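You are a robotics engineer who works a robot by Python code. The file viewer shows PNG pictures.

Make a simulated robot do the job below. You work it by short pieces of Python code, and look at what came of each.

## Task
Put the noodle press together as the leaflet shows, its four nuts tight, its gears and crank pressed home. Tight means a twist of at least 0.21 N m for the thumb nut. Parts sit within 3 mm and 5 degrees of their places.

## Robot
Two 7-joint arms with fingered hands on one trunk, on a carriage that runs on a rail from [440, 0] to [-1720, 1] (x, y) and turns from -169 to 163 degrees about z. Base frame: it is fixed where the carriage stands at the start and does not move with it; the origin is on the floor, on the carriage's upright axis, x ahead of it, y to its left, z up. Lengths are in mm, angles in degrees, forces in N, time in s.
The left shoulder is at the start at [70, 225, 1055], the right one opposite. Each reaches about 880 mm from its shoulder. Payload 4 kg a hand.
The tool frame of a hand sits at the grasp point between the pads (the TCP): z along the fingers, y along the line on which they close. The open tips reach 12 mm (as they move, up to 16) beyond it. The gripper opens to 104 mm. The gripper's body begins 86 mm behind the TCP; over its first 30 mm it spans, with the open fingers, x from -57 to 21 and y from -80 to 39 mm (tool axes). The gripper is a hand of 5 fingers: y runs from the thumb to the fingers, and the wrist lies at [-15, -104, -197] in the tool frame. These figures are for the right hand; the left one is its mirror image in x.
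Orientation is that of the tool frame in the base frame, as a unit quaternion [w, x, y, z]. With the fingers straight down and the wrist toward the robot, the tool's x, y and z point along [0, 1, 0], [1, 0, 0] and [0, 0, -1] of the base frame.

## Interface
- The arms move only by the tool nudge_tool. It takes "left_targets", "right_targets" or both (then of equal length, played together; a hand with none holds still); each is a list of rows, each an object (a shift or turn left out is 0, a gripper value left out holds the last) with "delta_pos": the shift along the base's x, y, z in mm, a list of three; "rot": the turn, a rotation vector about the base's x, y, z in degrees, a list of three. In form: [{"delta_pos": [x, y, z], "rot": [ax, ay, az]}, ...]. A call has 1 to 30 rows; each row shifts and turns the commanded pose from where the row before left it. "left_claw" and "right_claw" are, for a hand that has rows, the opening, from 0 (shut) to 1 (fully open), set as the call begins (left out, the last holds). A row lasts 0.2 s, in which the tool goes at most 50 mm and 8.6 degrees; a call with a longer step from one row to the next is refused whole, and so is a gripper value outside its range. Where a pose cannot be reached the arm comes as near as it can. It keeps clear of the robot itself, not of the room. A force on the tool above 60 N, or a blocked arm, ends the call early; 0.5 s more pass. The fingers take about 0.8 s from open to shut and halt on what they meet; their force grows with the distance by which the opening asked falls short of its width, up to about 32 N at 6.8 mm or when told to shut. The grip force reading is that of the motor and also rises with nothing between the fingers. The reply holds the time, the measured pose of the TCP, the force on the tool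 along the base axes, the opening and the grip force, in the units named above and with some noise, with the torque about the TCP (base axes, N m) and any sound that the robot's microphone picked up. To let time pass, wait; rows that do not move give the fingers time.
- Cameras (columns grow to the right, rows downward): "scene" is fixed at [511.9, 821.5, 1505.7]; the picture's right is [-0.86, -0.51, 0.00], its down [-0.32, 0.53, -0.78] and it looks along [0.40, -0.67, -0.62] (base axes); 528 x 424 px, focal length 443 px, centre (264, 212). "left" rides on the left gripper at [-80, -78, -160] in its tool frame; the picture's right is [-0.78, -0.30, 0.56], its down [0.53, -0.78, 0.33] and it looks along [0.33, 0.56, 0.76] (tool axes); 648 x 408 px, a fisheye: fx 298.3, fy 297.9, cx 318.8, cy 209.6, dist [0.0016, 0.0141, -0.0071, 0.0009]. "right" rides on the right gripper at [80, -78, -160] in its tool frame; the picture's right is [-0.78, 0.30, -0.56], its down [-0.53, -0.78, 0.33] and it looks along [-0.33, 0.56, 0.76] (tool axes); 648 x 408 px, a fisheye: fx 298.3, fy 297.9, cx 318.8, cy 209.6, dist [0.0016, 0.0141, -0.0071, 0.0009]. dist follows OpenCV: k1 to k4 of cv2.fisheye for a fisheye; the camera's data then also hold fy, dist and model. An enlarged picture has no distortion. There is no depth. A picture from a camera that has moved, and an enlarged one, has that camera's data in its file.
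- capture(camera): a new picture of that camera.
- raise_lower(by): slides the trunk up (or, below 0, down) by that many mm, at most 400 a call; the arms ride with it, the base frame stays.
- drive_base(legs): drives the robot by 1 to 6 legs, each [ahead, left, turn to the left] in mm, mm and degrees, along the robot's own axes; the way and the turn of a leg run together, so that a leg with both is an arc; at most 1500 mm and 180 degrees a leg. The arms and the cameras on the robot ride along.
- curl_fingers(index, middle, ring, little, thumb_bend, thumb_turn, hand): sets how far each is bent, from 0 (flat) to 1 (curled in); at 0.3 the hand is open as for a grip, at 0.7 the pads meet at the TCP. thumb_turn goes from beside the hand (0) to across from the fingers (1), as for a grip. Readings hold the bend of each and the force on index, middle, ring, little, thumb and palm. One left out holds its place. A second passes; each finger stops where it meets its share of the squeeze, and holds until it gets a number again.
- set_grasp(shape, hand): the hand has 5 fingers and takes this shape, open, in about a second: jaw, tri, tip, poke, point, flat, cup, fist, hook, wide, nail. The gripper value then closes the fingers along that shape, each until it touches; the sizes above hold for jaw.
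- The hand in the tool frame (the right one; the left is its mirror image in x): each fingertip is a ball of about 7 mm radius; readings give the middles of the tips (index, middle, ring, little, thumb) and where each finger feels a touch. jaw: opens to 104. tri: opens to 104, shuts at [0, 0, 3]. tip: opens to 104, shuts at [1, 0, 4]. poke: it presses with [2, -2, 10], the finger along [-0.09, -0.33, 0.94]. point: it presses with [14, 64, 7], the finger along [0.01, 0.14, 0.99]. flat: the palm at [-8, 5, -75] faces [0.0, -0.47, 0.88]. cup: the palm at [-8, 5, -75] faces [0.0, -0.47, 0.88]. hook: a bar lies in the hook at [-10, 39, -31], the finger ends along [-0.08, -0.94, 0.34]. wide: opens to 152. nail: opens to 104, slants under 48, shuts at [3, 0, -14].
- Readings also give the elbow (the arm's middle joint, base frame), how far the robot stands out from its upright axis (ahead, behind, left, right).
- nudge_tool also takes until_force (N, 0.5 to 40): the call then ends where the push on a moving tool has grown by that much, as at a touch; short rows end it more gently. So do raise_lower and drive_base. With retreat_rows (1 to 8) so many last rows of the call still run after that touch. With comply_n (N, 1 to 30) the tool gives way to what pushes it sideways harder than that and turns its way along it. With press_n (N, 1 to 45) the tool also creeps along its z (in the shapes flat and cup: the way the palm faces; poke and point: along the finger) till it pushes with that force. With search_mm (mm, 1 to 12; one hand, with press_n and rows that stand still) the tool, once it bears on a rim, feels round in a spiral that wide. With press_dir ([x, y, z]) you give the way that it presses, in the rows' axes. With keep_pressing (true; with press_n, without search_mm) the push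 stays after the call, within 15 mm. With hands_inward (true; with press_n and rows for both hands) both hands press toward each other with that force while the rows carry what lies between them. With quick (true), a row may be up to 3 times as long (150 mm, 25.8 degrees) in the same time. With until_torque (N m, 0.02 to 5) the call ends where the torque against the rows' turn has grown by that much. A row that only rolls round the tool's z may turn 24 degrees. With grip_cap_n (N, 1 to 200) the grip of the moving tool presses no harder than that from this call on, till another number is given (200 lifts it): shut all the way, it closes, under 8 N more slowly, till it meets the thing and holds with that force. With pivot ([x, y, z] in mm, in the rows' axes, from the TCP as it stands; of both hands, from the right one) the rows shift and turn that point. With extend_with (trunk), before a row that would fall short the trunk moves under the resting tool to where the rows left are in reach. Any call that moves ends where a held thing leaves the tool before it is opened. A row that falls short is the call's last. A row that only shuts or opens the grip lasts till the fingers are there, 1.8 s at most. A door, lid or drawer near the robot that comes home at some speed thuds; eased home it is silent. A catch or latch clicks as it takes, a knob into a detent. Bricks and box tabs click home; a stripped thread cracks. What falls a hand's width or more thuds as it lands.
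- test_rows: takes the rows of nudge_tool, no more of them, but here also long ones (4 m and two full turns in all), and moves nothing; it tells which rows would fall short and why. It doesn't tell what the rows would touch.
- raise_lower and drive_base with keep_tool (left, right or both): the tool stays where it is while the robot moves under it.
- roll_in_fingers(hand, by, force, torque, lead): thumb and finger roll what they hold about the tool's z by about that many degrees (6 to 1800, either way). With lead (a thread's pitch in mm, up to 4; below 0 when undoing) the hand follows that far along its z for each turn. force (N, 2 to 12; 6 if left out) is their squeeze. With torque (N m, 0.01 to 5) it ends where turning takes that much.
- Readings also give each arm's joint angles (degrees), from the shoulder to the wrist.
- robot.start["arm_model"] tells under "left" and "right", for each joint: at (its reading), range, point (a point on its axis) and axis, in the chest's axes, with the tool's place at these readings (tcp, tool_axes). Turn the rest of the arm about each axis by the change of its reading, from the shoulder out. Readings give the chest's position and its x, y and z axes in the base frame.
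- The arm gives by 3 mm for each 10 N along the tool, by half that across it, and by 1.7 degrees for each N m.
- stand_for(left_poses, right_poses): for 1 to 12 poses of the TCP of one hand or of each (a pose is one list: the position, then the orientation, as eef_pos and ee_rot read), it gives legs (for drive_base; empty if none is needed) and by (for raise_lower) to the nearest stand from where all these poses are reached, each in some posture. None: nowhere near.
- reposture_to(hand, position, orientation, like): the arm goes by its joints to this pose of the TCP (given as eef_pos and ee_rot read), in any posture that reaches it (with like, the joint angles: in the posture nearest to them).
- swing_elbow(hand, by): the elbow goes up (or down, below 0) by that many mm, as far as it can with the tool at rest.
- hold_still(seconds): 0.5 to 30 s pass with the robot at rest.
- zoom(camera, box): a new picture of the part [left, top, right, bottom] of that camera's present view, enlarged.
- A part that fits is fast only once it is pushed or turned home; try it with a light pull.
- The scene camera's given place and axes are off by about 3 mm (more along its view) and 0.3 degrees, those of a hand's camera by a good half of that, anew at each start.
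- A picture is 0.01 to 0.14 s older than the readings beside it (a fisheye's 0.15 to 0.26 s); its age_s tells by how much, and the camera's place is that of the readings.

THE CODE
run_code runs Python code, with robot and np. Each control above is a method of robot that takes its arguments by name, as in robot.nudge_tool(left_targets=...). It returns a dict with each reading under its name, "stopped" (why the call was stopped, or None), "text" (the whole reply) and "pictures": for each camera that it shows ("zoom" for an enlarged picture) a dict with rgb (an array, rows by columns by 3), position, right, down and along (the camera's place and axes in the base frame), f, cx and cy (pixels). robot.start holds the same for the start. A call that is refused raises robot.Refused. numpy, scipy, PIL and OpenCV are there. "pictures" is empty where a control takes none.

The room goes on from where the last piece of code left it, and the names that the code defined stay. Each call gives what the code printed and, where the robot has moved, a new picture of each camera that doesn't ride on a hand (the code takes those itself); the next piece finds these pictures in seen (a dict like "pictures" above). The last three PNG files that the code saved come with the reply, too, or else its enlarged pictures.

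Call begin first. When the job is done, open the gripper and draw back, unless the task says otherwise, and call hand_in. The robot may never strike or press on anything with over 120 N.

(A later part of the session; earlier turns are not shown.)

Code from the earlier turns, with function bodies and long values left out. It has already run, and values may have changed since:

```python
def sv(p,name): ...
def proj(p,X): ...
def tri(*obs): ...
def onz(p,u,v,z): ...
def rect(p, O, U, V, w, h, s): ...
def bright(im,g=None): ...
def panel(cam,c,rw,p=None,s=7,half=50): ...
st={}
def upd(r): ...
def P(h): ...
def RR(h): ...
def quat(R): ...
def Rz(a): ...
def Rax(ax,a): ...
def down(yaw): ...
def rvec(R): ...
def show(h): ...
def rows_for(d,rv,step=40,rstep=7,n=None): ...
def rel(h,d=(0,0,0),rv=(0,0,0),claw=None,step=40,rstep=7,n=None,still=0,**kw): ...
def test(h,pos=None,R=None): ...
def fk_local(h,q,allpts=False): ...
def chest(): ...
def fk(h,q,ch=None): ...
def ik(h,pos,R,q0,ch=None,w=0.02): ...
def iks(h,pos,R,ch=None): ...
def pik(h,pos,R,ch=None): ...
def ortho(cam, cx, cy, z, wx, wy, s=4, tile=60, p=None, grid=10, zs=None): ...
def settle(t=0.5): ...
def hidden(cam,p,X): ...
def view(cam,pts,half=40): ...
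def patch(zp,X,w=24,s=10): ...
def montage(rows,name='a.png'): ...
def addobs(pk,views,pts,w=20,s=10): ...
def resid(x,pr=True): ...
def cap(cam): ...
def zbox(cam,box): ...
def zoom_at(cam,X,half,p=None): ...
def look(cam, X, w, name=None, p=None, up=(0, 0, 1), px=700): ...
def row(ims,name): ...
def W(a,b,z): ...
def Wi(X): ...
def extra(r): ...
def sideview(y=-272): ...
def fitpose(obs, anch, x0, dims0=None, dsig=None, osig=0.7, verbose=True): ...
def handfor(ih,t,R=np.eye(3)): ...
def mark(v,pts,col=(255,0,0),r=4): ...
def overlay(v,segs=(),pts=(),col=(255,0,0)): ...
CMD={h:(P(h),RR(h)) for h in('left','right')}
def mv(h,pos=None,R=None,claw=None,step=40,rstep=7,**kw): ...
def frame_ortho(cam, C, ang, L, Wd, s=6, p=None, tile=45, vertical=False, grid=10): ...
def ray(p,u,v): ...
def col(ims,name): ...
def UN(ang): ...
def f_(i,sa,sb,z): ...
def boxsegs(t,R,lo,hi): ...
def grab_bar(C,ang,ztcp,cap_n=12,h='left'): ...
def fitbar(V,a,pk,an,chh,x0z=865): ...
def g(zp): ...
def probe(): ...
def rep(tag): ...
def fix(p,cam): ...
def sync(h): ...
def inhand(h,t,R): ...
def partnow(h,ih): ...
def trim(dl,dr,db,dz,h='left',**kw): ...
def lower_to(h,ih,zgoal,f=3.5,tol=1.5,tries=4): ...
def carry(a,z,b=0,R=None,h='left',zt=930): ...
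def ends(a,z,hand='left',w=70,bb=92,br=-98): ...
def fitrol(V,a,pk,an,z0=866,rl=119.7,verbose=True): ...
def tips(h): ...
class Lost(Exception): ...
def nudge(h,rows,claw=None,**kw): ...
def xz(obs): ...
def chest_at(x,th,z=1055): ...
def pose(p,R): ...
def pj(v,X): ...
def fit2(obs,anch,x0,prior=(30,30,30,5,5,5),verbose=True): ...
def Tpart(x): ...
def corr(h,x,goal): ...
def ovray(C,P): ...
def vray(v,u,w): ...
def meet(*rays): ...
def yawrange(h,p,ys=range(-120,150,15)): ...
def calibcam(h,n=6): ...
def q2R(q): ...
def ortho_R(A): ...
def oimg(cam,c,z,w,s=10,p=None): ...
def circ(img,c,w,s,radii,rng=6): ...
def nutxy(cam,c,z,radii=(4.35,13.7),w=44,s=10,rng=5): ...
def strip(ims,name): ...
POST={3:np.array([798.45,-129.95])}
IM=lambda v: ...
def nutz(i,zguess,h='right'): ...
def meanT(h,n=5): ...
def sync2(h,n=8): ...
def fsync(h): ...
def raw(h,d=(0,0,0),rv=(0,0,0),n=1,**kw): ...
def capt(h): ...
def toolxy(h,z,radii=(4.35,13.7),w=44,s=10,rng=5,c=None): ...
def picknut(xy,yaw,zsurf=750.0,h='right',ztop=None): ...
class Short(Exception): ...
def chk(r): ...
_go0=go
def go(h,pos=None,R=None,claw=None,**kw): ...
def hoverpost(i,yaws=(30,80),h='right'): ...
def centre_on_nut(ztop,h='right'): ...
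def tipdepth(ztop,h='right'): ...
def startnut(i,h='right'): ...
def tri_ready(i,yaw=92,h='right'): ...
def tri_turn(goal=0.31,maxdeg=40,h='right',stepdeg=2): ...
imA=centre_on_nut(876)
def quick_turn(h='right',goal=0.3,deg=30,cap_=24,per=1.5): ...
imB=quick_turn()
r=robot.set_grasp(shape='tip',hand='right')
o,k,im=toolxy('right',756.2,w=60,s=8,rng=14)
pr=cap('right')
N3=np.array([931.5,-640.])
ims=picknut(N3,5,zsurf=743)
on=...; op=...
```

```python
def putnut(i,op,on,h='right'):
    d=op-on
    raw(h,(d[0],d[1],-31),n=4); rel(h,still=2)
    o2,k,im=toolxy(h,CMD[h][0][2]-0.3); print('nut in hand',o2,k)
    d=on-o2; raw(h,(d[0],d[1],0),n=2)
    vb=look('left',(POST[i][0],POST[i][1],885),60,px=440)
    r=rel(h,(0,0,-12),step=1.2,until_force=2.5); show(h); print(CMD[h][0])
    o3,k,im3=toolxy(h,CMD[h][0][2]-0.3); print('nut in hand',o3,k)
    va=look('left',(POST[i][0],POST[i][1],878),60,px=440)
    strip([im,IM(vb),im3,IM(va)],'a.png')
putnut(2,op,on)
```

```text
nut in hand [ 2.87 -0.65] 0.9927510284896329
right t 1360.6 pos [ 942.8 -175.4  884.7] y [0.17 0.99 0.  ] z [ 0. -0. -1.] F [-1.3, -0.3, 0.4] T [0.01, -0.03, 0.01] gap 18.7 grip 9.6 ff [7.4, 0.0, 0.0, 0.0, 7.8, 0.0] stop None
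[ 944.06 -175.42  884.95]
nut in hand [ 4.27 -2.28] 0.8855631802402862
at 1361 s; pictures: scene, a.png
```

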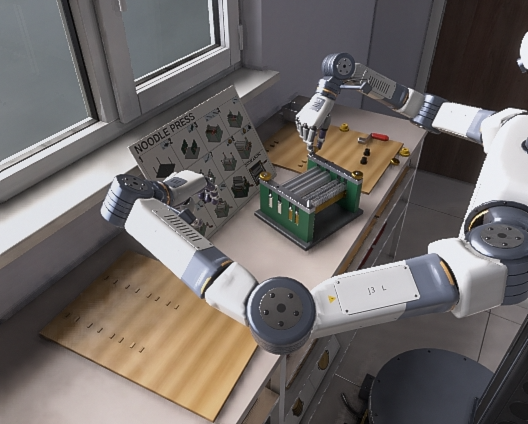

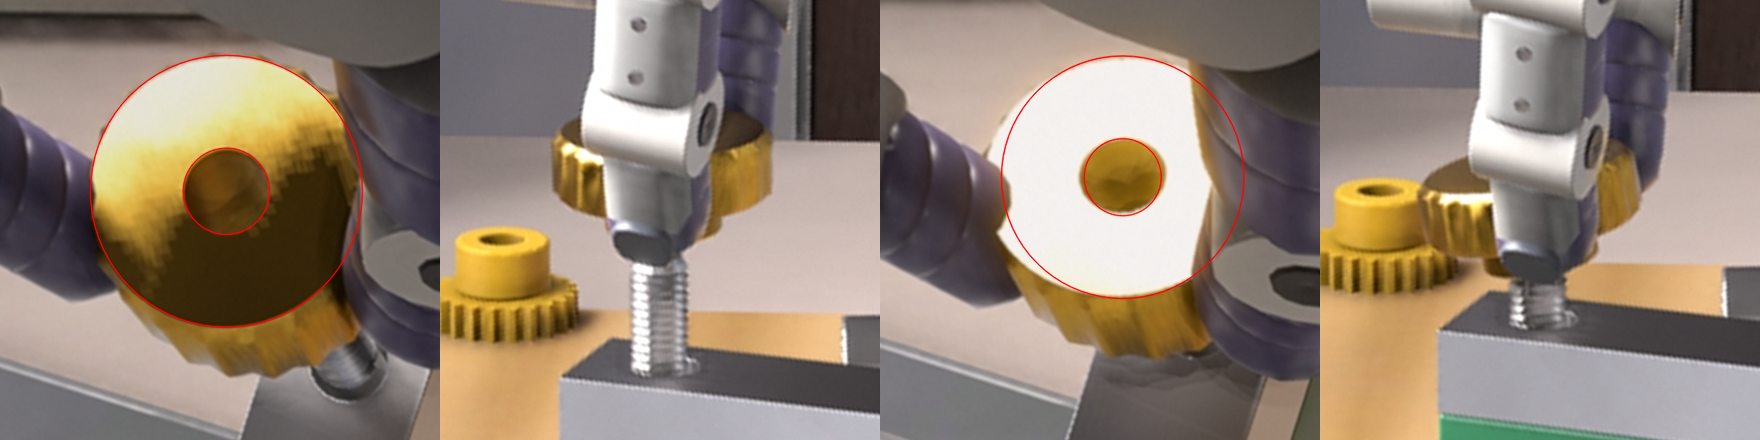

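```python
X=(POST[2][0],POST[2][1],878)
strip([IM(look('left',X,50,px=600)),IM(look('scene',X,50,px=600)),IM(look('right',X,50,px=600))],'a.png')
print(st['right_fingertips'],st['right_finger forces'])
```

```text
[[1.4, 14.4, 4.3], [-8.2, -2.2, -59.1], [-25.3, -3.4, -66.7], [-37.2, -4.9, -70.5], [2.4, -17.6, 3.0]] [7.4, 0.0, 0.0, 0.0, 7.8, 0.0]
at 1361 s; pictures: a.png
```

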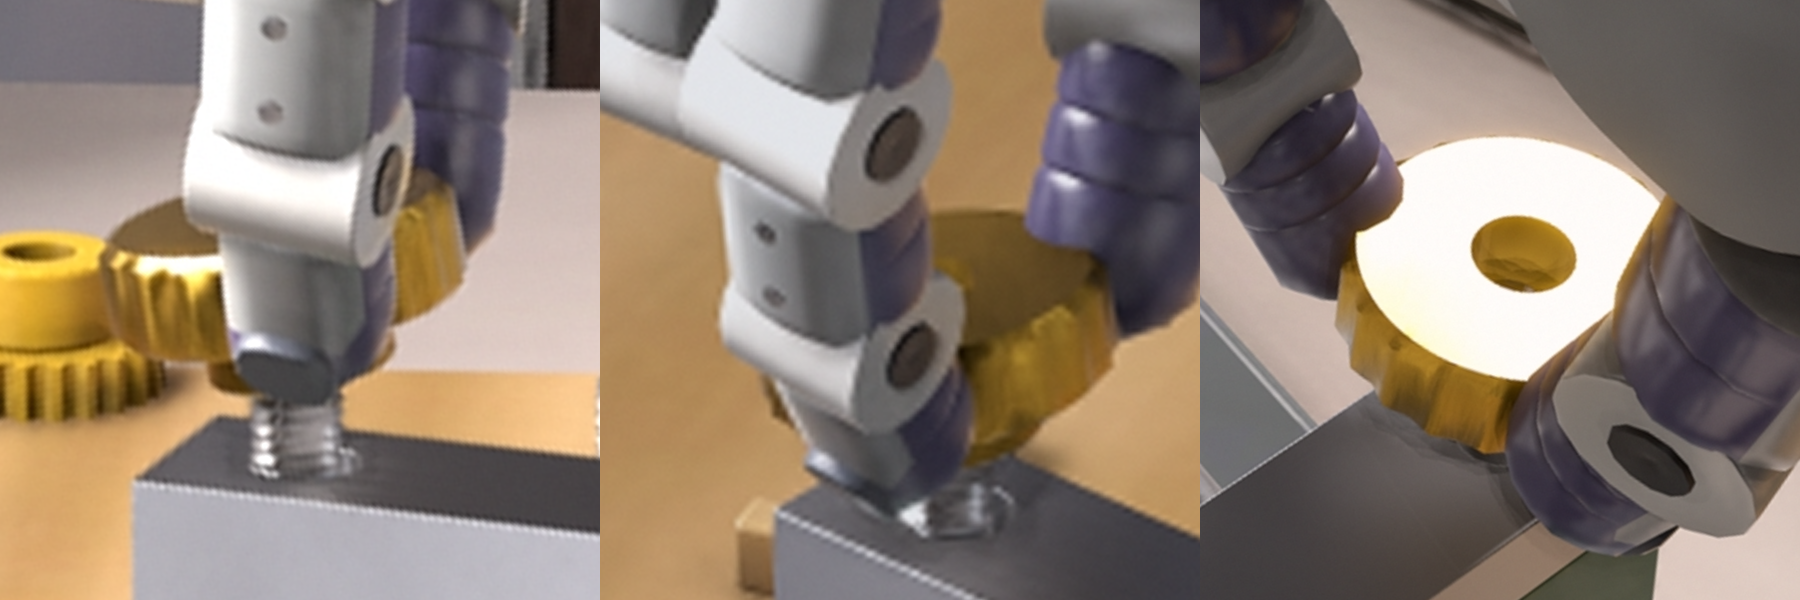

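```python
r=robot.nudge_tool(right_targets=[{}]*6,right_claw=0.38); upd(r); show('right')
strip([IM(look('left',X,50,px=500)),IM(look('scene',X,50,px=500)),IM(look('right',X,50,px=500))],'a.png')
```

```text
right t 1362.8 pos [ 943.2 -175.5  884.3] y [0.17 0.99 0.  ] z [ 0. -0. -1.] F [-0.6, -0.3, -0.3] T [0.0, -0.01, 0.01] gap 38.8 grip 0.1 ff [0.1, 0.1, 0.1, 0.0, 0.0, 0.0] stop None
at 1363 s; pictures: scene, a.png
```

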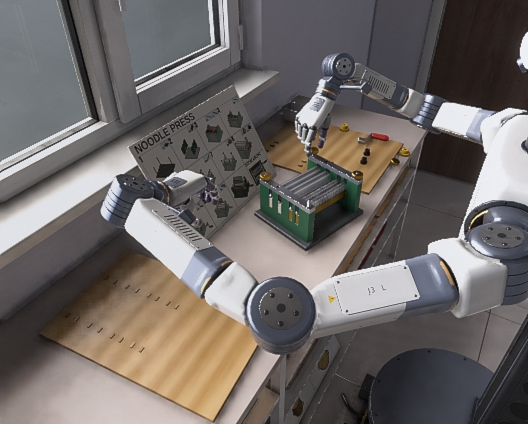

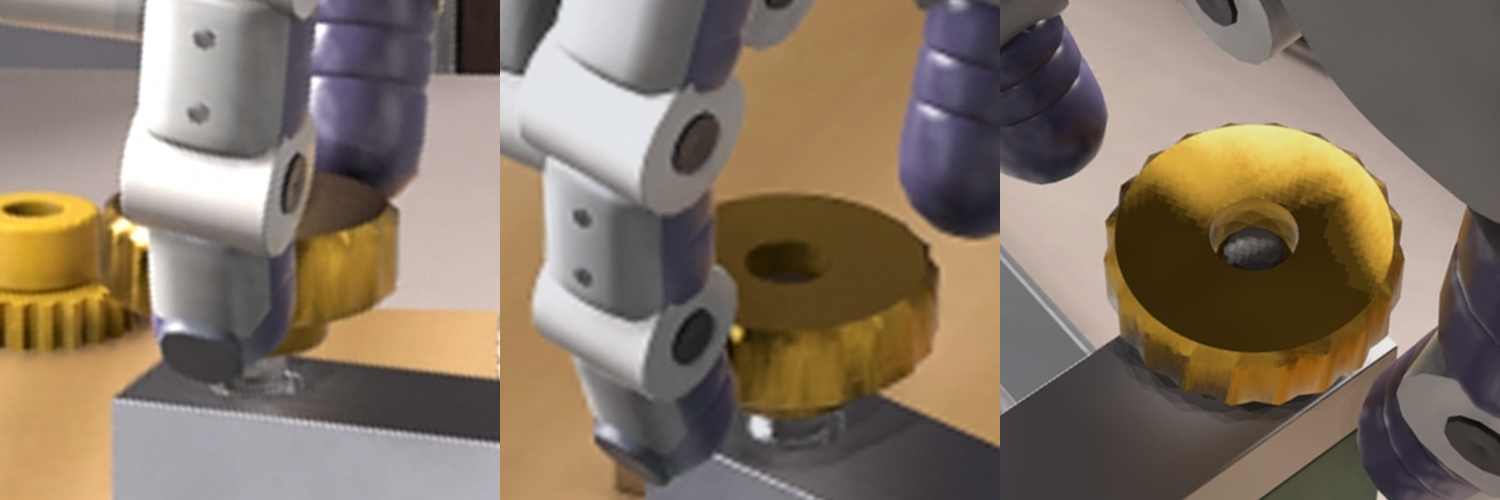

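```python
def startnut2(i,h='right'):
    go(h,(POST[i][0],POST[i][1],880.4),down(80))
    im=centre_on_nut(880.8,h)
    r=robot.nudge_tool(**{h+'_targets':[{}]*6,h+'_claw':0.0},grip_cap_n=8); upd(r); show(h)
    keep=CMD[h][0].copy()
    r=robot.nudge_tool(**{h+'_targets':[{"rot":[0,0,-7]}]*12},press_n=3,until_torque=0.15); upd(r); print('start turn',r['stopped']); chk(r)
    r=robot.nudge_tool(**{h+'_targets':[{}]*5,h+'_claw':0.38}); upd(r); show(h)
    sync(h)
    go(h,(keep[0],keep[1],880.2),down(73),rstep=8); go(h,(keep[0],keep[1],880.2),down(73))
    im2=centre_on_nut(880.6,h)
    return [im,im2]
ims=startnut2(2)
r=robot.roll_in_fingers(hand='right',by=1150,force=6,torque=0.08,lead=1.25); upd(r); print(r['text'][-120:])
settle(0.5); sync('right'); show('right')
dz,im,im2=tipdepth(876); print('tip over nut',dz)
strip(ims+[im,im2],'a.png')
```

```text
centre shift [-0.19 -0.28] 1.003
right t 1366.8 pos [ 948.9 -176.1  879.7] y [0.17 0.99 0.  ] z [ 0. -0. -1.] F [0.1, 0.5, 0.4] T [0.02, 0.0, 0.02] gap 23.4 grip 8.2 ff [8.4, 0.0, 0.0, 0.1, 7.3, 0.0] stop None
start turn None
right t 1372.3 pos [ 947.5 -177.1  877.5] y [ 1.   -0.07  0.  ] z [ 0.  0. -1.] F [0.4, 0.1, 0.1] T [-0.01, 0.02, 0.03] gap 40.5 grip 0.0 ff [0.1, 0.0, 0.1, 0.0, 0.1, 0.0] stop None
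centre shift [ 0.09 -0.02] 1.013
 -0.1, 1027.1]
chest axes: [[1.0, 0.0052, 0.0], [-0.0052, 1.0, 0.0], [0.0, 0.0, 1.0]]
fingers rolled: 1149.0
strokes: 30
right t 1438.7 pos [ 947.5 -175.4  875.9] y [ 0.29  0.96 -0.  ] z [ 0. -0. -1.] F [0.2, 0.4, 0.0] T [0.0, 0.0, 0.01] gap 32.5 grip 0.1 ff [0.1, 0.1, 0.0, 0.0, 0.0, 0.0] stop None
tip over nut 2.2961726510192726
at 1439 s; pictures: scene, a.png
```

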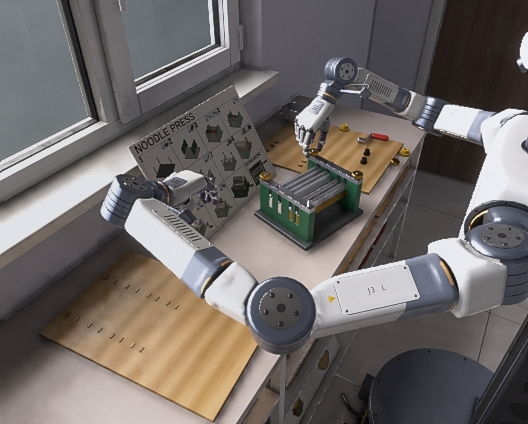

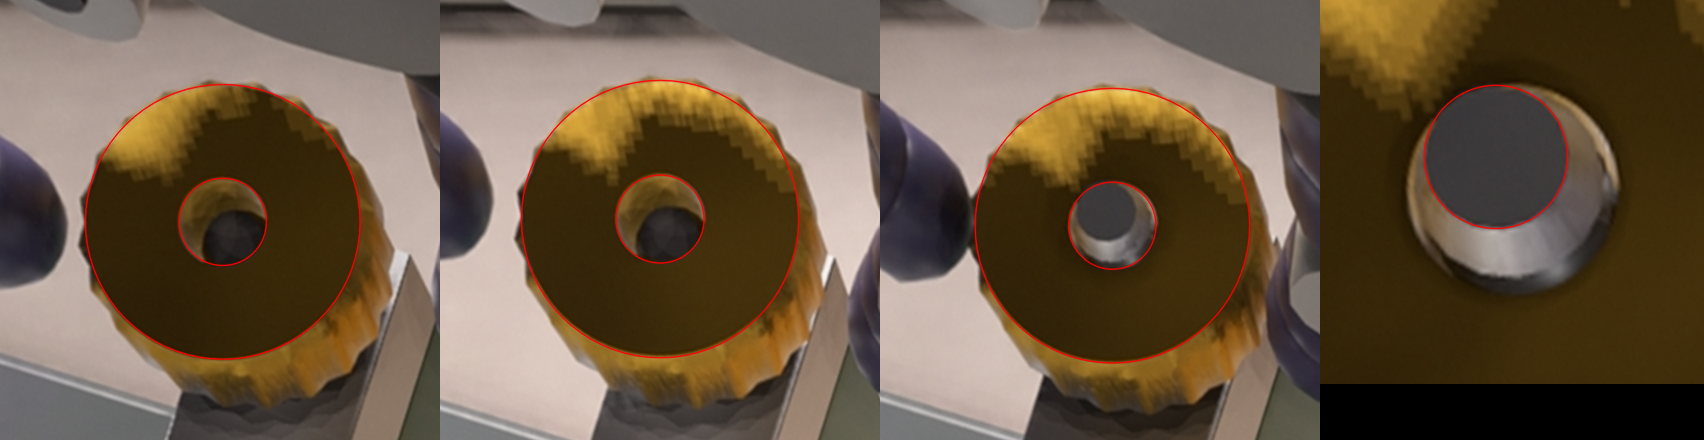

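```python
def quick_turn(h='right',goal=0.29,deg=36,cap_=24,per=1.5):
    r=robot.nudge_tool(**{h+'_targets':[{}]*5,h+'_claw':0.0},grip_cap_n=cap_); upd(r); print('shut',st[h+'_torque'],st[h+'_wrist_force'],st[h+'_finger forces'])
    R0=q2R(st[h+'_ee_rot'])
    r=robot.nudge_tool(**{h+'_targets':[{"rot":[0,0,-per]}]*int(deg/per)},until_torque=goal); upd(r); chk(r)
    print((r['stopped'] or '')[:60],'turned',rvec(q2R(st[h+'_ee_rot'])@R0.T)[2].round(1),st[h+'_torque'],st[h+'_wrist_force'],st[h+'_finger forces'])
    out=[]
    for i in range(3):
        r=robot.hold_still(seconds=0.5); upd(r); out.append((r[h+'_torque'][2],r[h+'_mean force']))
    print(out)
    sync(h); im=toolxy(h,876)[2]
    r=robot.nudge_tool(**{h+'_targets':[{}]*5,h+'_claw':0.42}); upd(r); sync(h)
    return np.mean([o[0] for o in out]),im
def tighten(i,h='right',yaw=92,first=True):
    ims=[]
    if first: tri_ready(i,yaw,h)
    for n in range(4):
        if n or not first:
            go(h,(POST[i][0],POST[i][1],876.6),down(yaw)); go(h,(POST[i][0],POST[i][1],876.6),down(yaw)); centre_on_nut(876,h)
        T,im=quick_turn(h); ims.append(im)
        if T>0.27: break
    print('final torque',T); strip(ims,'a.png'); return T
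TQ={3:0.34,1:0.34}
TQ[2]=tighten(2)
print([k for k in st.keys() if not k.startswith(('left_','right_','stopped in'))][8:])
```

```text
centre shift [-0.16 -0.69] 1.004
shut [0.02, 0.02, 0.03] [-0.6, -1.6, -0.8] [9.0, 10.7, 0.1, 0.1, 20.3, 0.1]
 turned -35.8 [0.01, -0.02, 0.2] [-2.8, 0.8, 0.4] [15.4, 10.8, 0.1, 0.1, 22.6, 0.0]
[(0.16, [-1.82, 0.2, -0.04]), (0.16, [-1.05, 0.86, -0.18]), (0.21, [-1.11, 1.09, 0.06])]
centre shift [-0.43 -1.42] 1.002
shut [0.02, -0.01, 0.02] [0.8, 0.6, 0.1] [7.6, 7.9, 0.0, 0.0, 14.6, 0.0]
 turned -35.4 [0.06, -0.03, 0.11] [-8.5, 4.8, -0.6] [7.6, 15.7, 0.0, 0.0, 22.5, 0.0]
[(0.1, [-8.59, 4.62, 0.45]), (0.16, [-9.37, 5.17, -0.22]), (0.18, [-9.5, 5.28, -0.5])]
Traceback (most recent call last):
  File "code182", line 23, in <module>
    TQ[2]=tighten(2)
          ~~~~~~~^^^
  File "code182", line 18, in tighten
    go(h,(POST[i][0],POST[i][1],876.6),down(yaw)); go(h,(POST[i][0],POST[i][1],876.6),down(yaw)); centre_on_nut(876,h)
    ~~^^^^^^^^^^^^^^^^^^^^^^^^^^^^^^^^^^^^^^^^^^^
  File "code169", line 9, in go
    if pos is not None and not kw.get('until_force') and np.linalg.norm(CMD[h][0]-np.array(pos,float))>3: raise Short((CMD[h][0],pos))
                                                                                                          ^^^^^^^^^^^^^^^^^^^^^^^^^^^^
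Short: (array([ 950.92, -178.3 ,  876.65]), (np.float64(947.5392353598604), np.float64(-176.0031602198399), 876.6))
at 1476 s; pictures: scene, 2935_zoom.png, 2941_zoom.png, 2949_zoom.png
```

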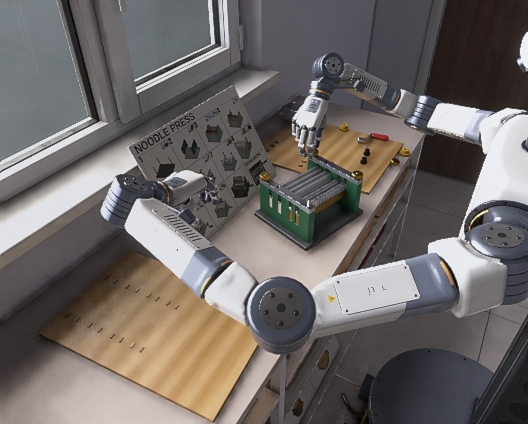

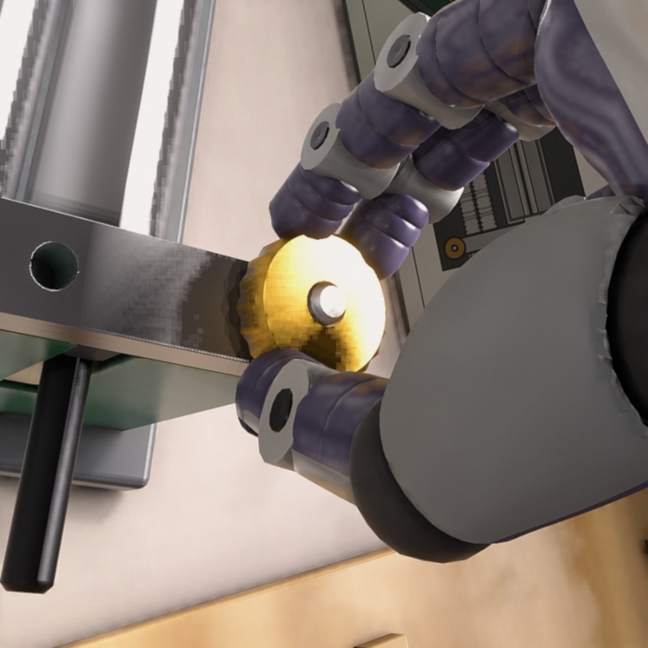

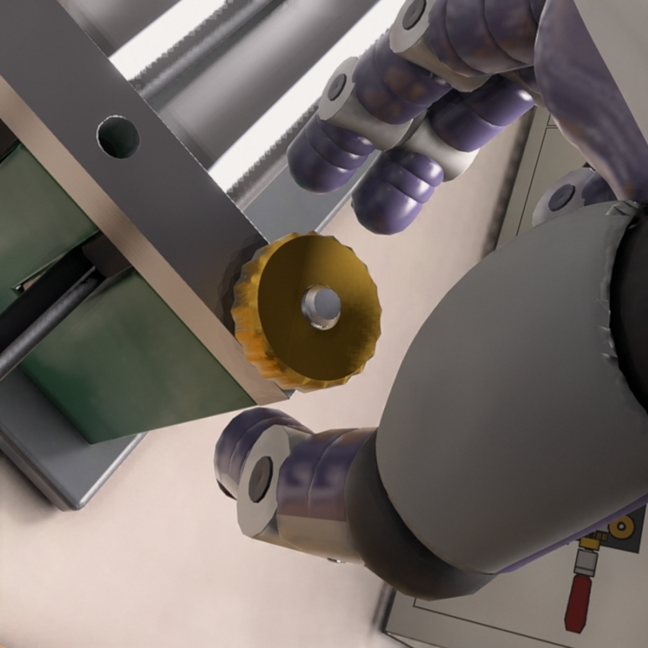

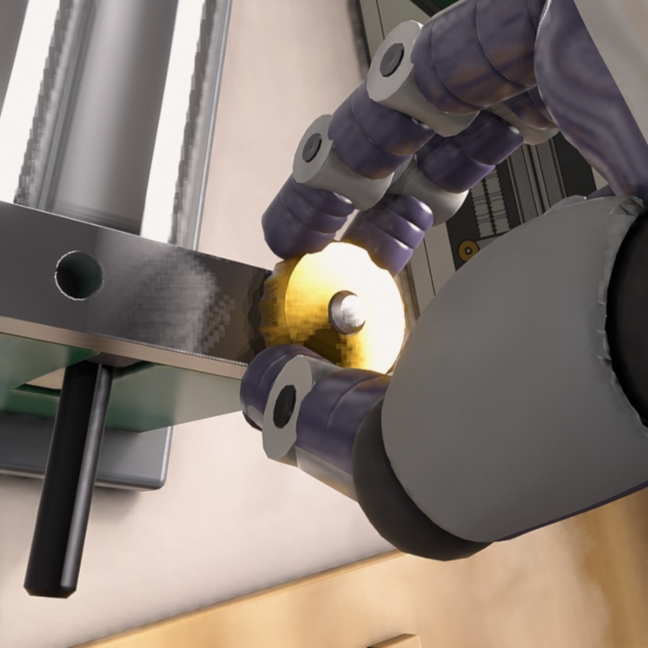

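```python
def tighten(i,h='right',yaw=88,first=True,tries=3,deg=19.5):
    ims=[]
    if first: tri_ready(i,yaw,h)
    for n in range(tries):
        if n or not first:
            _go0(h,(POST[i][0],POST[i][1],876.6),down(yaw)); sync(h); _go0(h,(POST[i][0],POST[i][1],876.6),down(yaw)); centre_on_nut(876,h)
        T,im=quick_turn(h,deg=deg); ims.append(im)
        if T>0.27: break
    print('final torque',T); strip(ims,'a.png'); return T
TQ[2]=tighten(2,first=False)
print([k for k in st.keys() if not k.startswith(('left_','right_','stopped in'))][8:])
```

```text
centre shift [-0.7  -1.67] 1.008
shut [0.01, -0.02, -0.07] [3.1, 0.3, -0.1] [13.1, 14.5, 0.0, 0.1, 22.9, 0.0]
 turned -18.7 [0.01, -0.01, 0.23] [6.0, -1.4, 1.0] [14.8, 11.7, 0.0, 0.0, 25.2, 0.0]
[(0.23, [5.35, -0.57, 1.31]), (0.24, [4.95, -1.19, 0.81]), (0.26, [4.4, -1.06, 1.01])]
centre shift [ 0.27 -1.15] 1.009
shut [0.06, 0.03, 0.02] [-0.2, 0.2, -0.6] [13.1, 11.1, 0.1, 0.1, 23.0, 0.0]
 turned -18.6 [0.07, 0.0, 0.28] [-1.1, 2.3, 0.2] [20.4, 11.4, 0.0, 0.1, 22.8, 0.0]
[(0.26, [-1.55, 1.96, 0.12]), (0.3, [-0.77, 2.3, 0.25]), (0.29, [-1.23, 2.61, -0.09])]
final torque 0.2833333333333334
['right hand out of reach, approached as far as the arm can', "right joints allow a turn about the tool's z of", "left joints allow a turn about the tool's z of", 'cut short', 'fingers rolled', 'strokes']
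at 1503 s; pictures: scene, a.png
```

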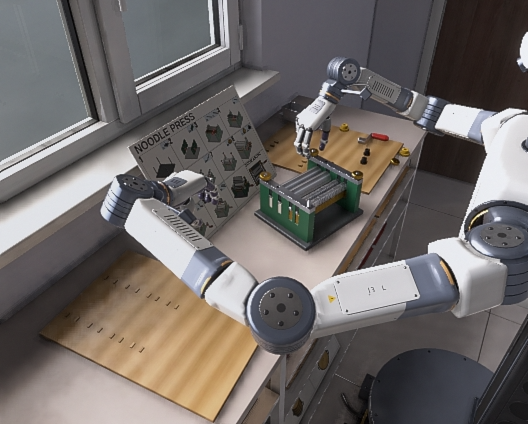

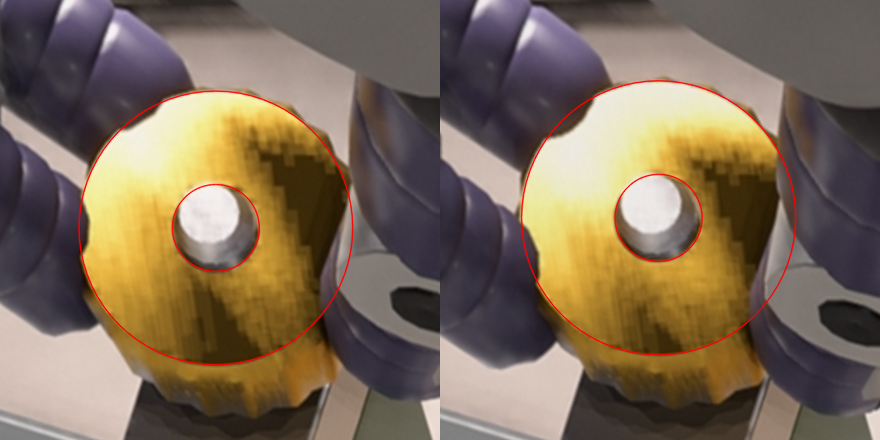

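```python
TQ[2]=tighten(2,first=False,tries=1)
rel('right',(0,0,50),step=12,still=1)
r=robot.set_grasp(shape='tip',hand='right'); upd(r)
go('right',(900,-400,900),down(60),claw=0.42)
r=robot.drive_base(legs=[[-80,0,0]]); upd(r); print(r['stopped'],st['robot x, y, heading'])
settle(0.5); sync('left'); sync('right')
N4=np.array([780.,-443])
go('right',(N4[0],N4[1],850),down(80))
go('right',(N4[0],N4[1],805),down(80)); settle(0.5); show('right'); print(st['right_joint angles'],st['right_elbow'])
pr=cap('right'); sv(pr,'b.png')
v4a=look('right',(N4[0],N4[1],752),70,p=pr,px=600); v4s=look('scene',(N4[0],N4[1],752),70,px=600)
strip([IM(v4a),IM(v4s)],'c.png')
```

```text
centre shift [-0.49 -0.63] 1.001
shut [0.01, 0.02, 0.02] [-0.2, -0.5, 1.2] [7.3, 8.7, 0.0, 0.1, 15.6, 0.0]
 turned -18.8 [0.02, 0.01, 0.29] [-4.8, 0.4, 0.2] [18.3, 12.3, 0.0, 0.0, 22.3, 0.0]
[(0.3, [-4.15, 0.16, -0.13]), (0.34, [-3.95, 0.18, -0.17]), (0.31, [-4.04, 0.24, 0.4])]
final torque 0.31666666666666665
None [309.9, -3.7, 0.2]
right t 1524.9 pos [ 779.  -442.1  805. ] y [0.17 0.98 0.  ] z [-0.  0. -1.] F [0.2, 0.1, -0.3] T [-0.04, -0.01, -0.01] gap 41.9 grip 0.1 ff [0.0, 0.0, 0.0, 0.0, 0.0, 0.0] stop None
[40.6, 74.2, -32.1, 84.9, 113.0, -88.7, -74.0] [459.3, -548.3, 958.6]
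at 1525 s; pictures: scene, a.png, b.png, c.png
```

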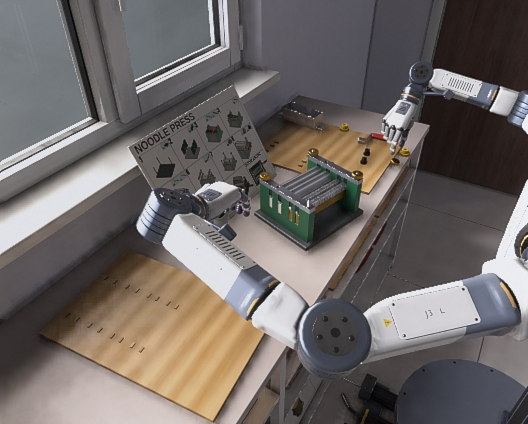

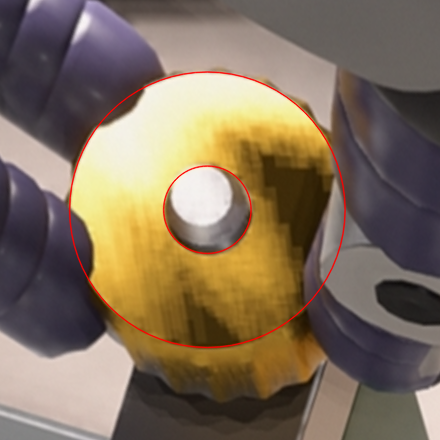

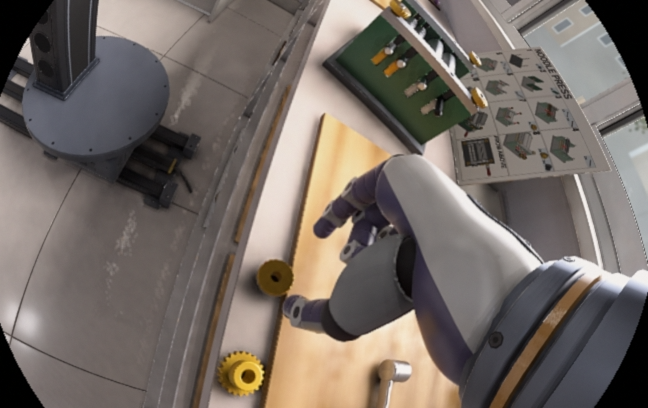

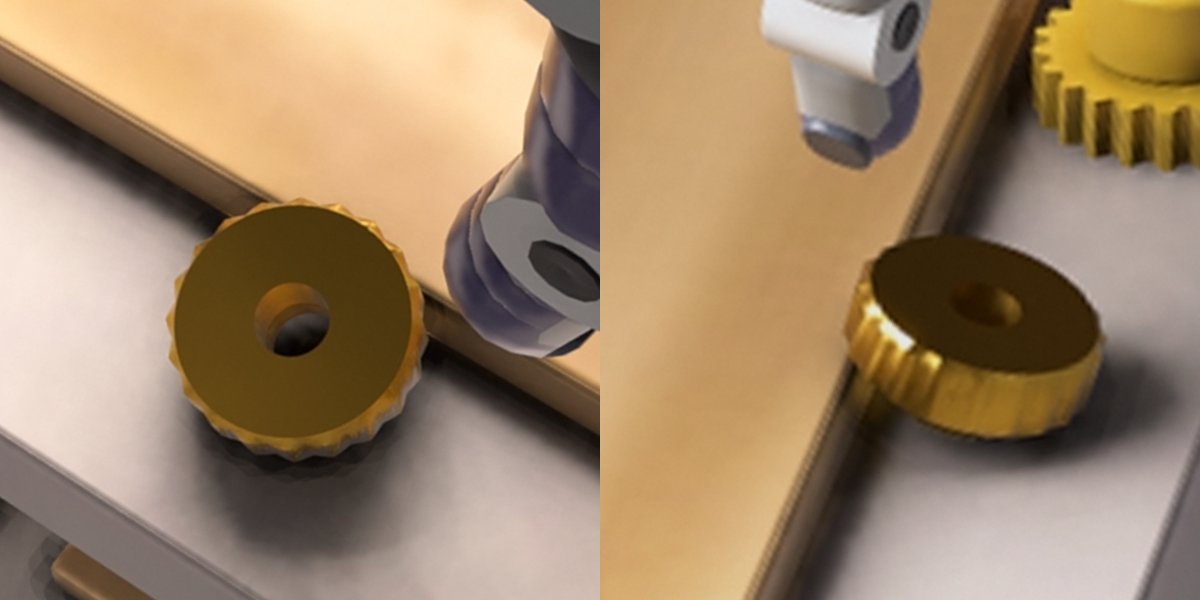

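```python
go('right',(N4[0],N4[1],805),down(15)); settle(0.5); show('right')
pr=cap('right'); v4b=look('right',(N4[0],N4[1],752),70,p=pr,px=600)
im,zs=ortho('right',790,-470,750,120,160,s=5,p=pr)
im.save('b.png'); IM(v4b).save('a.png')
```

```text
right t 1527.9 pos [ 779.1 -442.8  804.4] y [ 0.96  0.26 -0.  ] z [-0.  0. -1.] F [-0.3, 0.5, 0.2] T [-0.02, 0.0, 0.02] gap 41.9 grip 0.1 ff [0.0, 0.0, 0.0, 0.0, 0.1, 0.0] stop None
at 1528 s; pictures: scene, b.png, a.png
```

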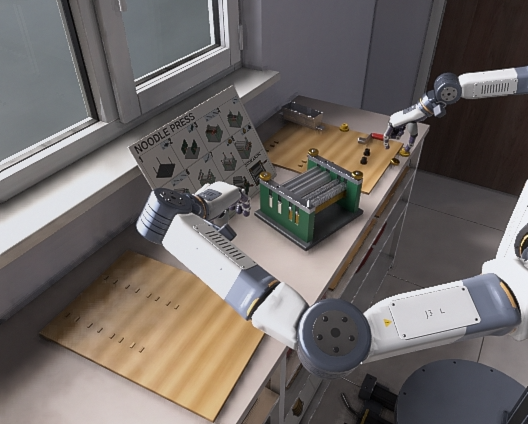

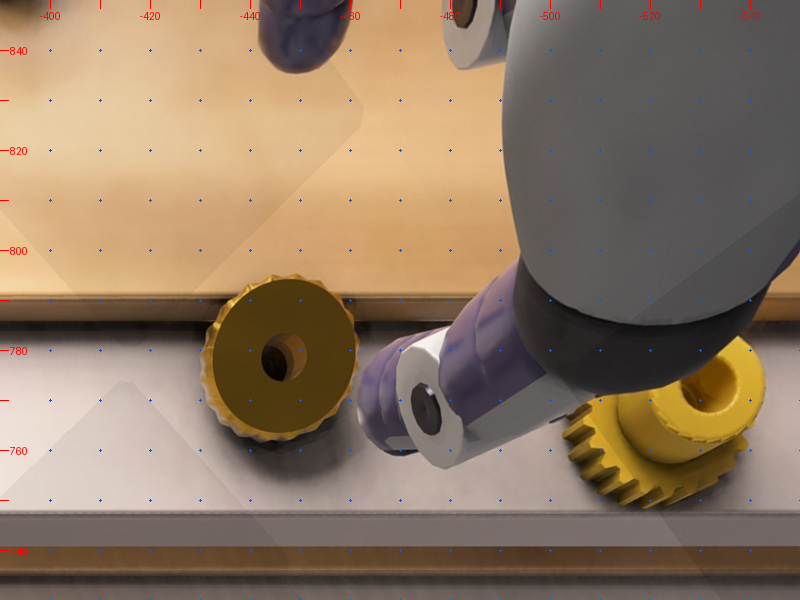

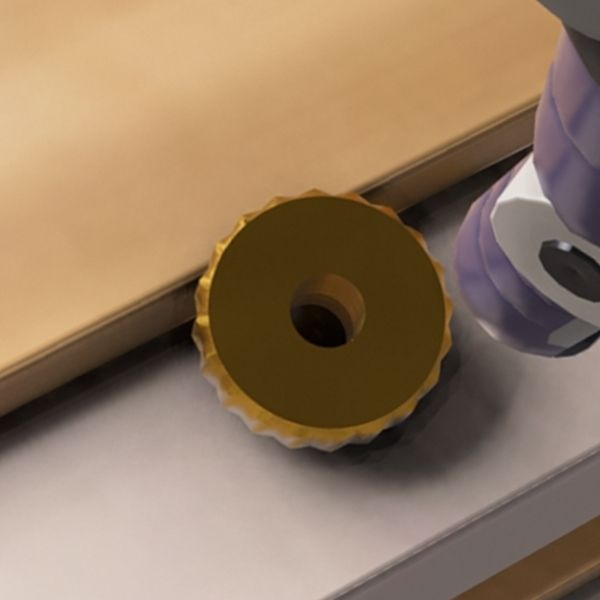

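```python
top,e1=meet(vray(v4a,292,319),vray(v4b,328,310)); bot,e2=meet(vray(v4a,306,347),vray(v4b,313,340))
print(top,e1,bot,e2); ax=(top-bot)/np.linalg.norm(top-bot); print(ax,np.degrees(np.arccos(ax[2])))
```

```text
[ 776.2 -444.5  754.5] [0.1, 0.1] [ 779.2 -444.3  741.9] [0.2, 0.2]
[-0.23 -0.02  0.97] 13.421151407096062
at 1528 s; pictures: none, as the robot has not moved
```

```python
R4=Rax([0,1,0],-13.4)@Rax([1,0,0],1.0)@down(90); print(R4[:,2],-ax)
tc=top+0.4*ax
go('right',tc+45*ax,R4,claw=0.40)
go('right',tc+15*ax,R4,step=10)
r=mv('right',tc,R4,step=1.5,until_force=2); rel('right',still=2); show('right'); print(CMD['right'][0],tc)
va=look('right',top,70,px=500)
r=robot.nudge_tool(right_targets=[{}]*6,right_claw=0.0,grip_cap_n=9); upd(r); show('right'); print(st['right_fingertips'])
vb=look('right',top,70,px=500)
rel('right',ax*12,step=3,still=1); rel('right',(10,0,25),step=10,still=1); show('right')
go('right',(800,-444,800),down(90)); settle(0.5)
o,k,im=toolxy('right',CMD['right'][0][2]-0.3); print('in hand',o,k); show('right')
vs=look('scene',CMD['right'][0]-np.array([0,0,5]),60,px=500)
strip([IM(va),IM(vb),im,IM(vs)],'a.png')
```

```text
[ 0.23  0.02 -0.97] [ 0.23  0.02 -0.97]
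right t 1535.1 pos [ 776.1 -444.8  754.5] y [-0.    1.    0.02] z [ 0.24  0.02 -0.97] F [0.2, 0.2, -0.2] T [0.02, -0.01, -0.01] gap 41.1 grip 0.0 ff [0.1, 0.0, 0.0, 0.0, 0.0, 0.0] stop None
[ 776.11 -444.57  754.82] [ 776.11 -444.51  754.89]
right t 1537.7 pos [ 776.1 -444.9  754.3] y [-0.    1.    0.02] z [ 0.24  0.02 -0.97] F [-0.6, -0.5, 0.4] T [-0.01, 0.04, -0.03] gap 23.5 grip 5.0 ff [5.0, 0.0, 0.0, 0.1, 4.9, 0.0] stop None
[[0.4, 17.5, 3.5], [-7.9, -3.0, -56.1], [-25.3, -5.8, -62.6], [-36.2, -6.2, -68.6], [-0.1, -21.8, 2.8]]
right t 1539.9 pos [ 784.5 -443.9  792.6] y [-0.    1.    0.02] z [ 0.24  0.02 -0.97] F [0.4, 0.6, -0.5] T [-0.02, 0.05, -0.02] gap 21.0 grip 4.8 ff [5.3, 0.0, 0.1, 0.1, 5.2, 0.0] stop None
in hand [ 0.59 -2.55] 0.9952261284303447
right t 1541.7 pos [ 799.6 -443.8  800.7] y [-0.  1.  0.] z [ 0.  0. -1.] F [-1.0, -1.0, -1.1] T [0.01, 0.03, 0.0] gap 22.7 grip 3.7 ff [4.2, 0.0, 0.1, 0.0, 4.2, 0.0] stop None
at 1542 s; pictures: scene, a.png
```

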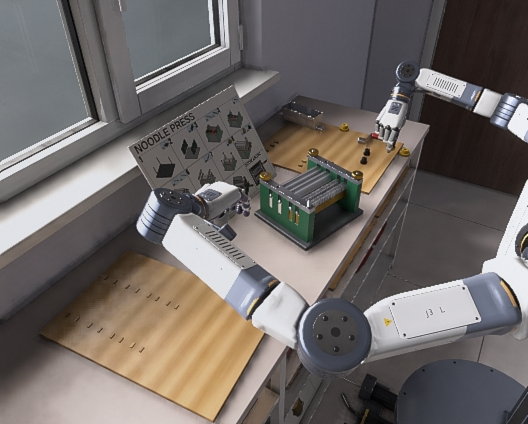

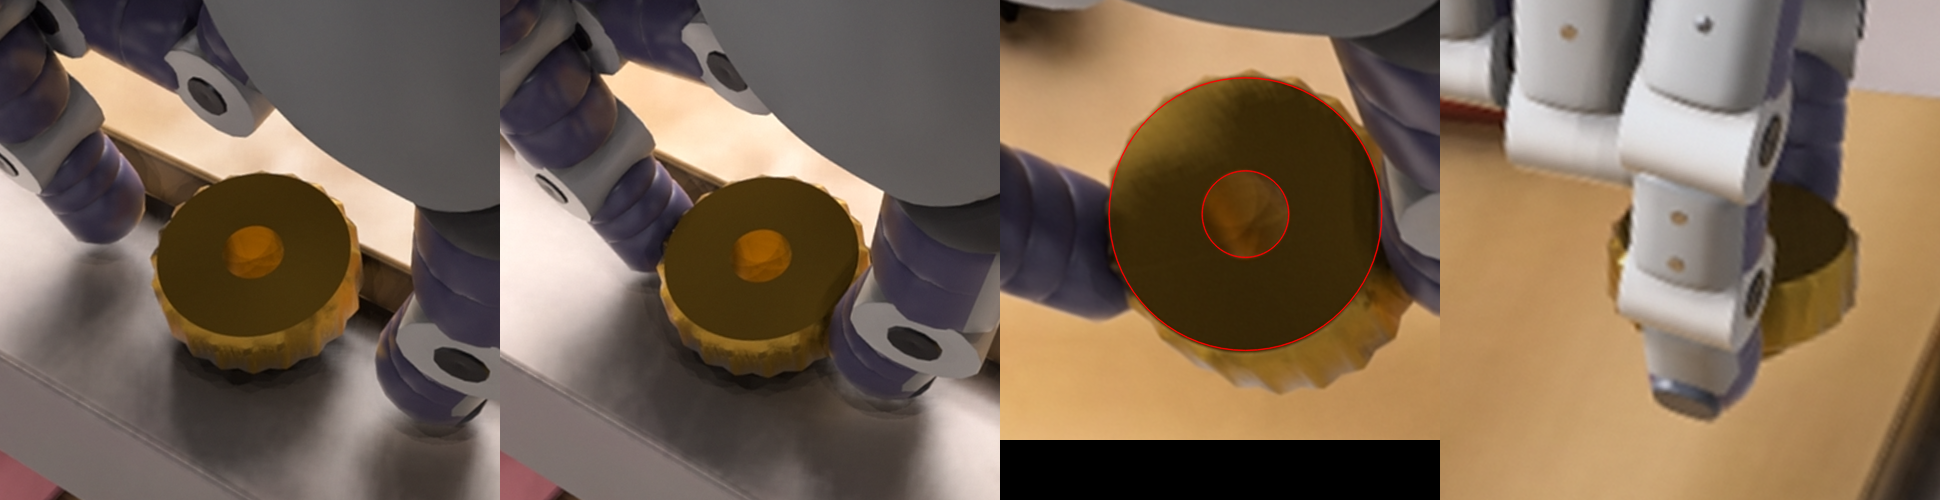

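```python
go('right',(822,-345,780),down(90),step=20)
r=rel('right',(0,0,-20),step=1.5,until_force=1.5); show('right'); print(CMD['right'][0])
r=robot.nudge_tool(right_targets=[{}]*5,right_claw=0.42); upd(r)
raw('right',(0,0,20),n=3)
N4=np.array([822.6,-347.5])
ims=picknut(N4,60)
strip(ims,'a.png')
```

```text
>> stopped in row 14 (right hand): the force on the tool changed by as much as was asked; the commanded pose now lies on the row's line, as far along as the tool got
right t 1546.8 pos [ 822.  -344.1  763.2] y [-0.  1.  0.] z [ 0.  0. -1.] F [0.1, 0.1, -0.6] T [0.03, 0.01, -0.02] gap 23.5 grip 4.5 ff [4.7, 0.2, 0.1, 0.0, 4.8, 0.1] stop stopped in row 14 (right hand): the force on the tool changed by as much as was asked; the commanded pose now lies on the row's line, as far along as the tool got
[ 822.03 -345.12  763.2 ]
offset [-0.13  0.56] 1.0075479897654918
  >> stopped in row 9 (right hand): the force on the tool changed by as much as was asked; the commanded pose now lies on the row's line, as far along as the tool got
touch z 762.2 True
right t 1559.8 pos [ 823.3 -346.7  763.2] y [0.5  0.87 0.  ] z [ 0.  0. -1.] F [0.0, -0.2, 0.0] T [0.02, 0.0, 0.03] gap 26.6 grip 9.9 ff [7.9, 0.1, 0.1, 0.0, 7.8, 0.0] stop None
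right t 1562.0 pos [ 822.6 -347.3  809. ] y [0.5  0.87 0.  ] z [ 0.  0. -1.] F [-0.3, -0.5, -0.8] T [0.03, 0.01, 0.0] gap 26.5 grip 10.2 ff [8.0, 0.1, 0.0, 0.0, 8.0, 0.0] stop None
in hand [0.52 1.29] 0.9883467711998323 [1.4, 20.8, 4.3] [-0.6, -19.1, 2.2]
at 1562 s; pictures: scene, a.png
```

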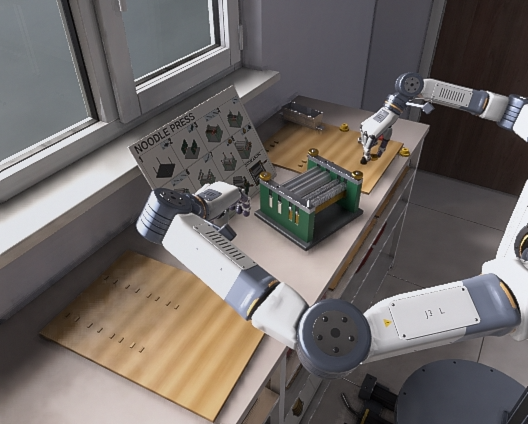

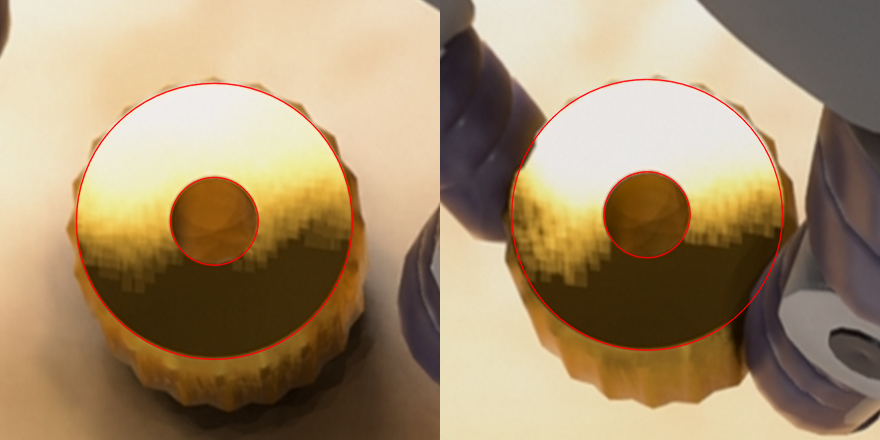

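```python
go('right',(830,-330,928),down(60),step=25)
op,on,ims2=hoverpost(0,yaws=(45,80)); strip(ims2,'b.png')
putnut(0,op,on)
```

```text
45 [-0.71  0.67] [851.76  42.22] 1.001 [79.0, 17.6, -58.4, 98.1, 64.6, -86.5, 26.6] [701.6, -311.4, 975.3]
80 [ 0.15 -0.04] [852.52  41.58] 1.009 [77.7, 16.1, -54.6, 86.2, 84.6, -84.7, -15.1] [702.4, -303.9, 969.1]
nut in hand [ 1.28 -0.18] 1.002880951461143
nut in hand [ 0.09 -0.51] 1.0049221555874104
right t 1575.2 pos [851.7  42.1 884.4] y [ 0.17  0.98 -0.  ] z [-0.  0. -1.] F [-0.1, -0.2, 0.3] T [0.04, 0.01, -0.02] gap 23.5 grip 10.0 ff [7.9, 0.1, 0.1, 0.1, 8.2, 0.1] stop None
[852.32  42.1  884.91]
nut in hand [ 0.   -0.19] 0.9892825444562494
at 1575 s; pictures: scene, b.png, a.png
```

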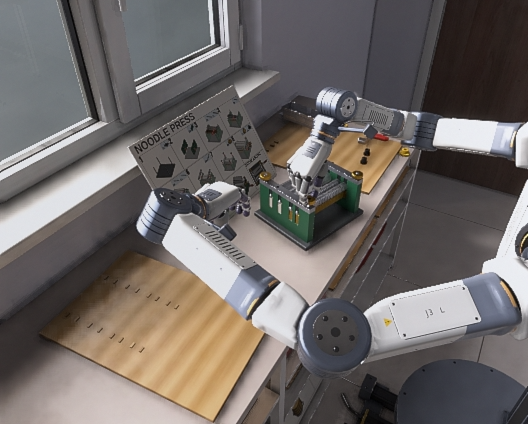

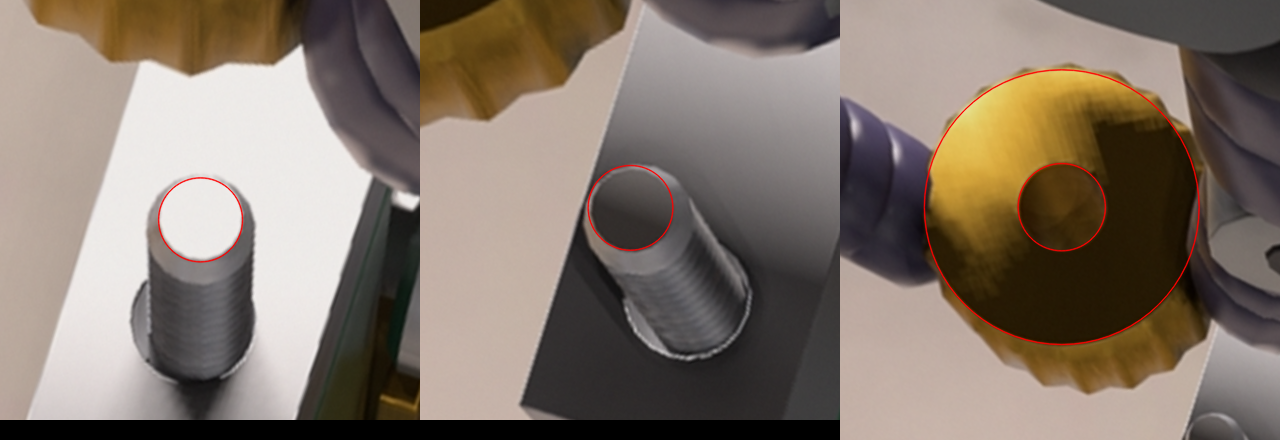

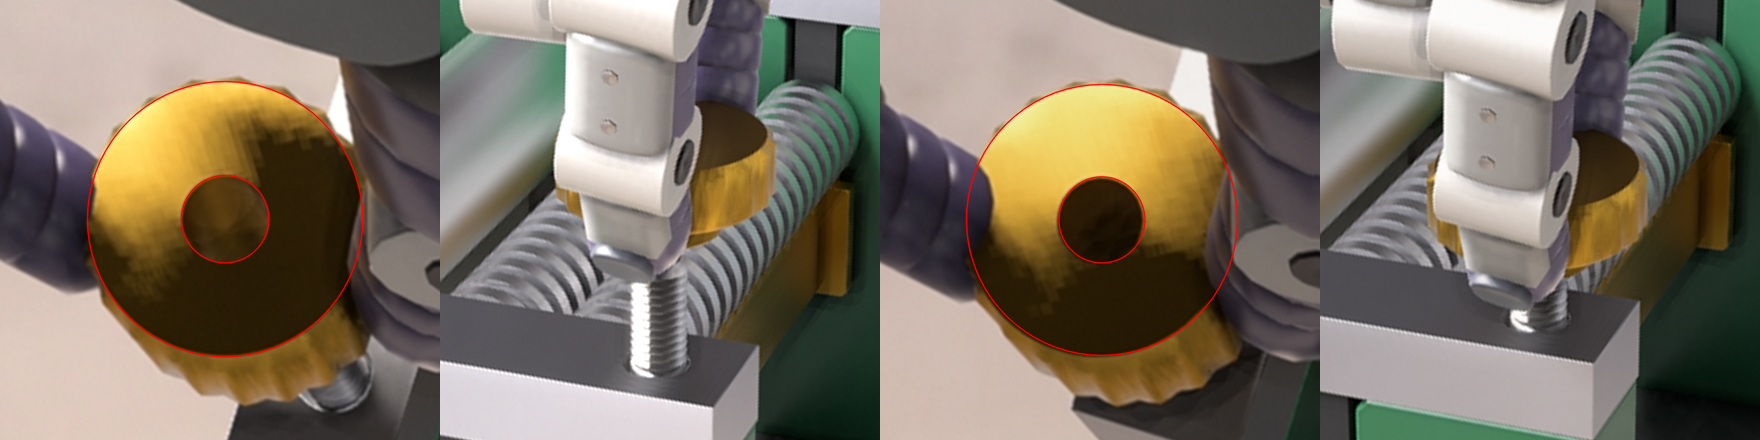

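```python
r=rel('right',(0,0,-8),step=0.8,until_force=2); print('bears at',CMD['right'][0][2])
raw('right',(0,0,0.5),n=1)
r=robot.nudge_tool(right_targets=[{}]*5,right_claw=0.38); upd(r)
ims=startnut2(0)
r=robot.roll_in_fingers(hand='right',by=1150,force=6,torque=0.08,lead=1.25); upd(r); print(r['text'][-120:])
settle(0.5); sync('right'); show('right')
dz,im,im2=tipdepth(876); print('tip over nut',dz)
strip(ims+[im,im2],'a.png')
```

```text
>> stopped in row 5 (right hand): the force on the tool changed by as much as was asked; the commanded pose now lies on the row's line, as far along as the tool got
bears at 881.4
centre shift [-0.36 -0.74] 1.0
right t 1583.1 pos [852.   41.1 880.5] y [ 0.17  0.98 -0.  ] z [-0.  0. -1.] F [0.4, 2.3, 0.2] T [0.04, -0.01, 0.01] gap 22.4 grip 7.5 ff [8.3, 0.0, 0.0, 0.0, 6.6, 0.0] stop None
start turn None
right t 1588.3 pos [852.2  42.8 879.4] y [ 1.   -0.07  0.  ] z [ 0.    0.01 -1.  ] F [0.3, 0.7, 0.0] T [0.01, -0.01, -0.01] gap 40.9 grip 0.1 ff [0.0, 0.0, 0.0, 0.0, 0.0, 0.1] stop None
centre shift [0.2  1.68] 1.004
, 0.3, 1029.2]
chest axes: [[1.0, 0.0052, 0.0], [-0.0052, 1.0, 0.0], [0.0, 0.0, 1.0]]
fingers rolled: 1151.0
strokes: 28
right t 1651.1 pos [853.9  40.5 874.2] y [ 0.28  0.96 -0.  ] z [ 0.01 -0.01 -1.  ] F [-0.1, -0.5, -1.8] T [0.02, -0.03, 0.0] gap 34.7 grip 0.2 ff [0.0, 0.0, 0.0, 0.0, 0.1, 0.1] stop None
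tip over nut 2.078197889552959
at 1651 s; pictures: scene, a.png
```

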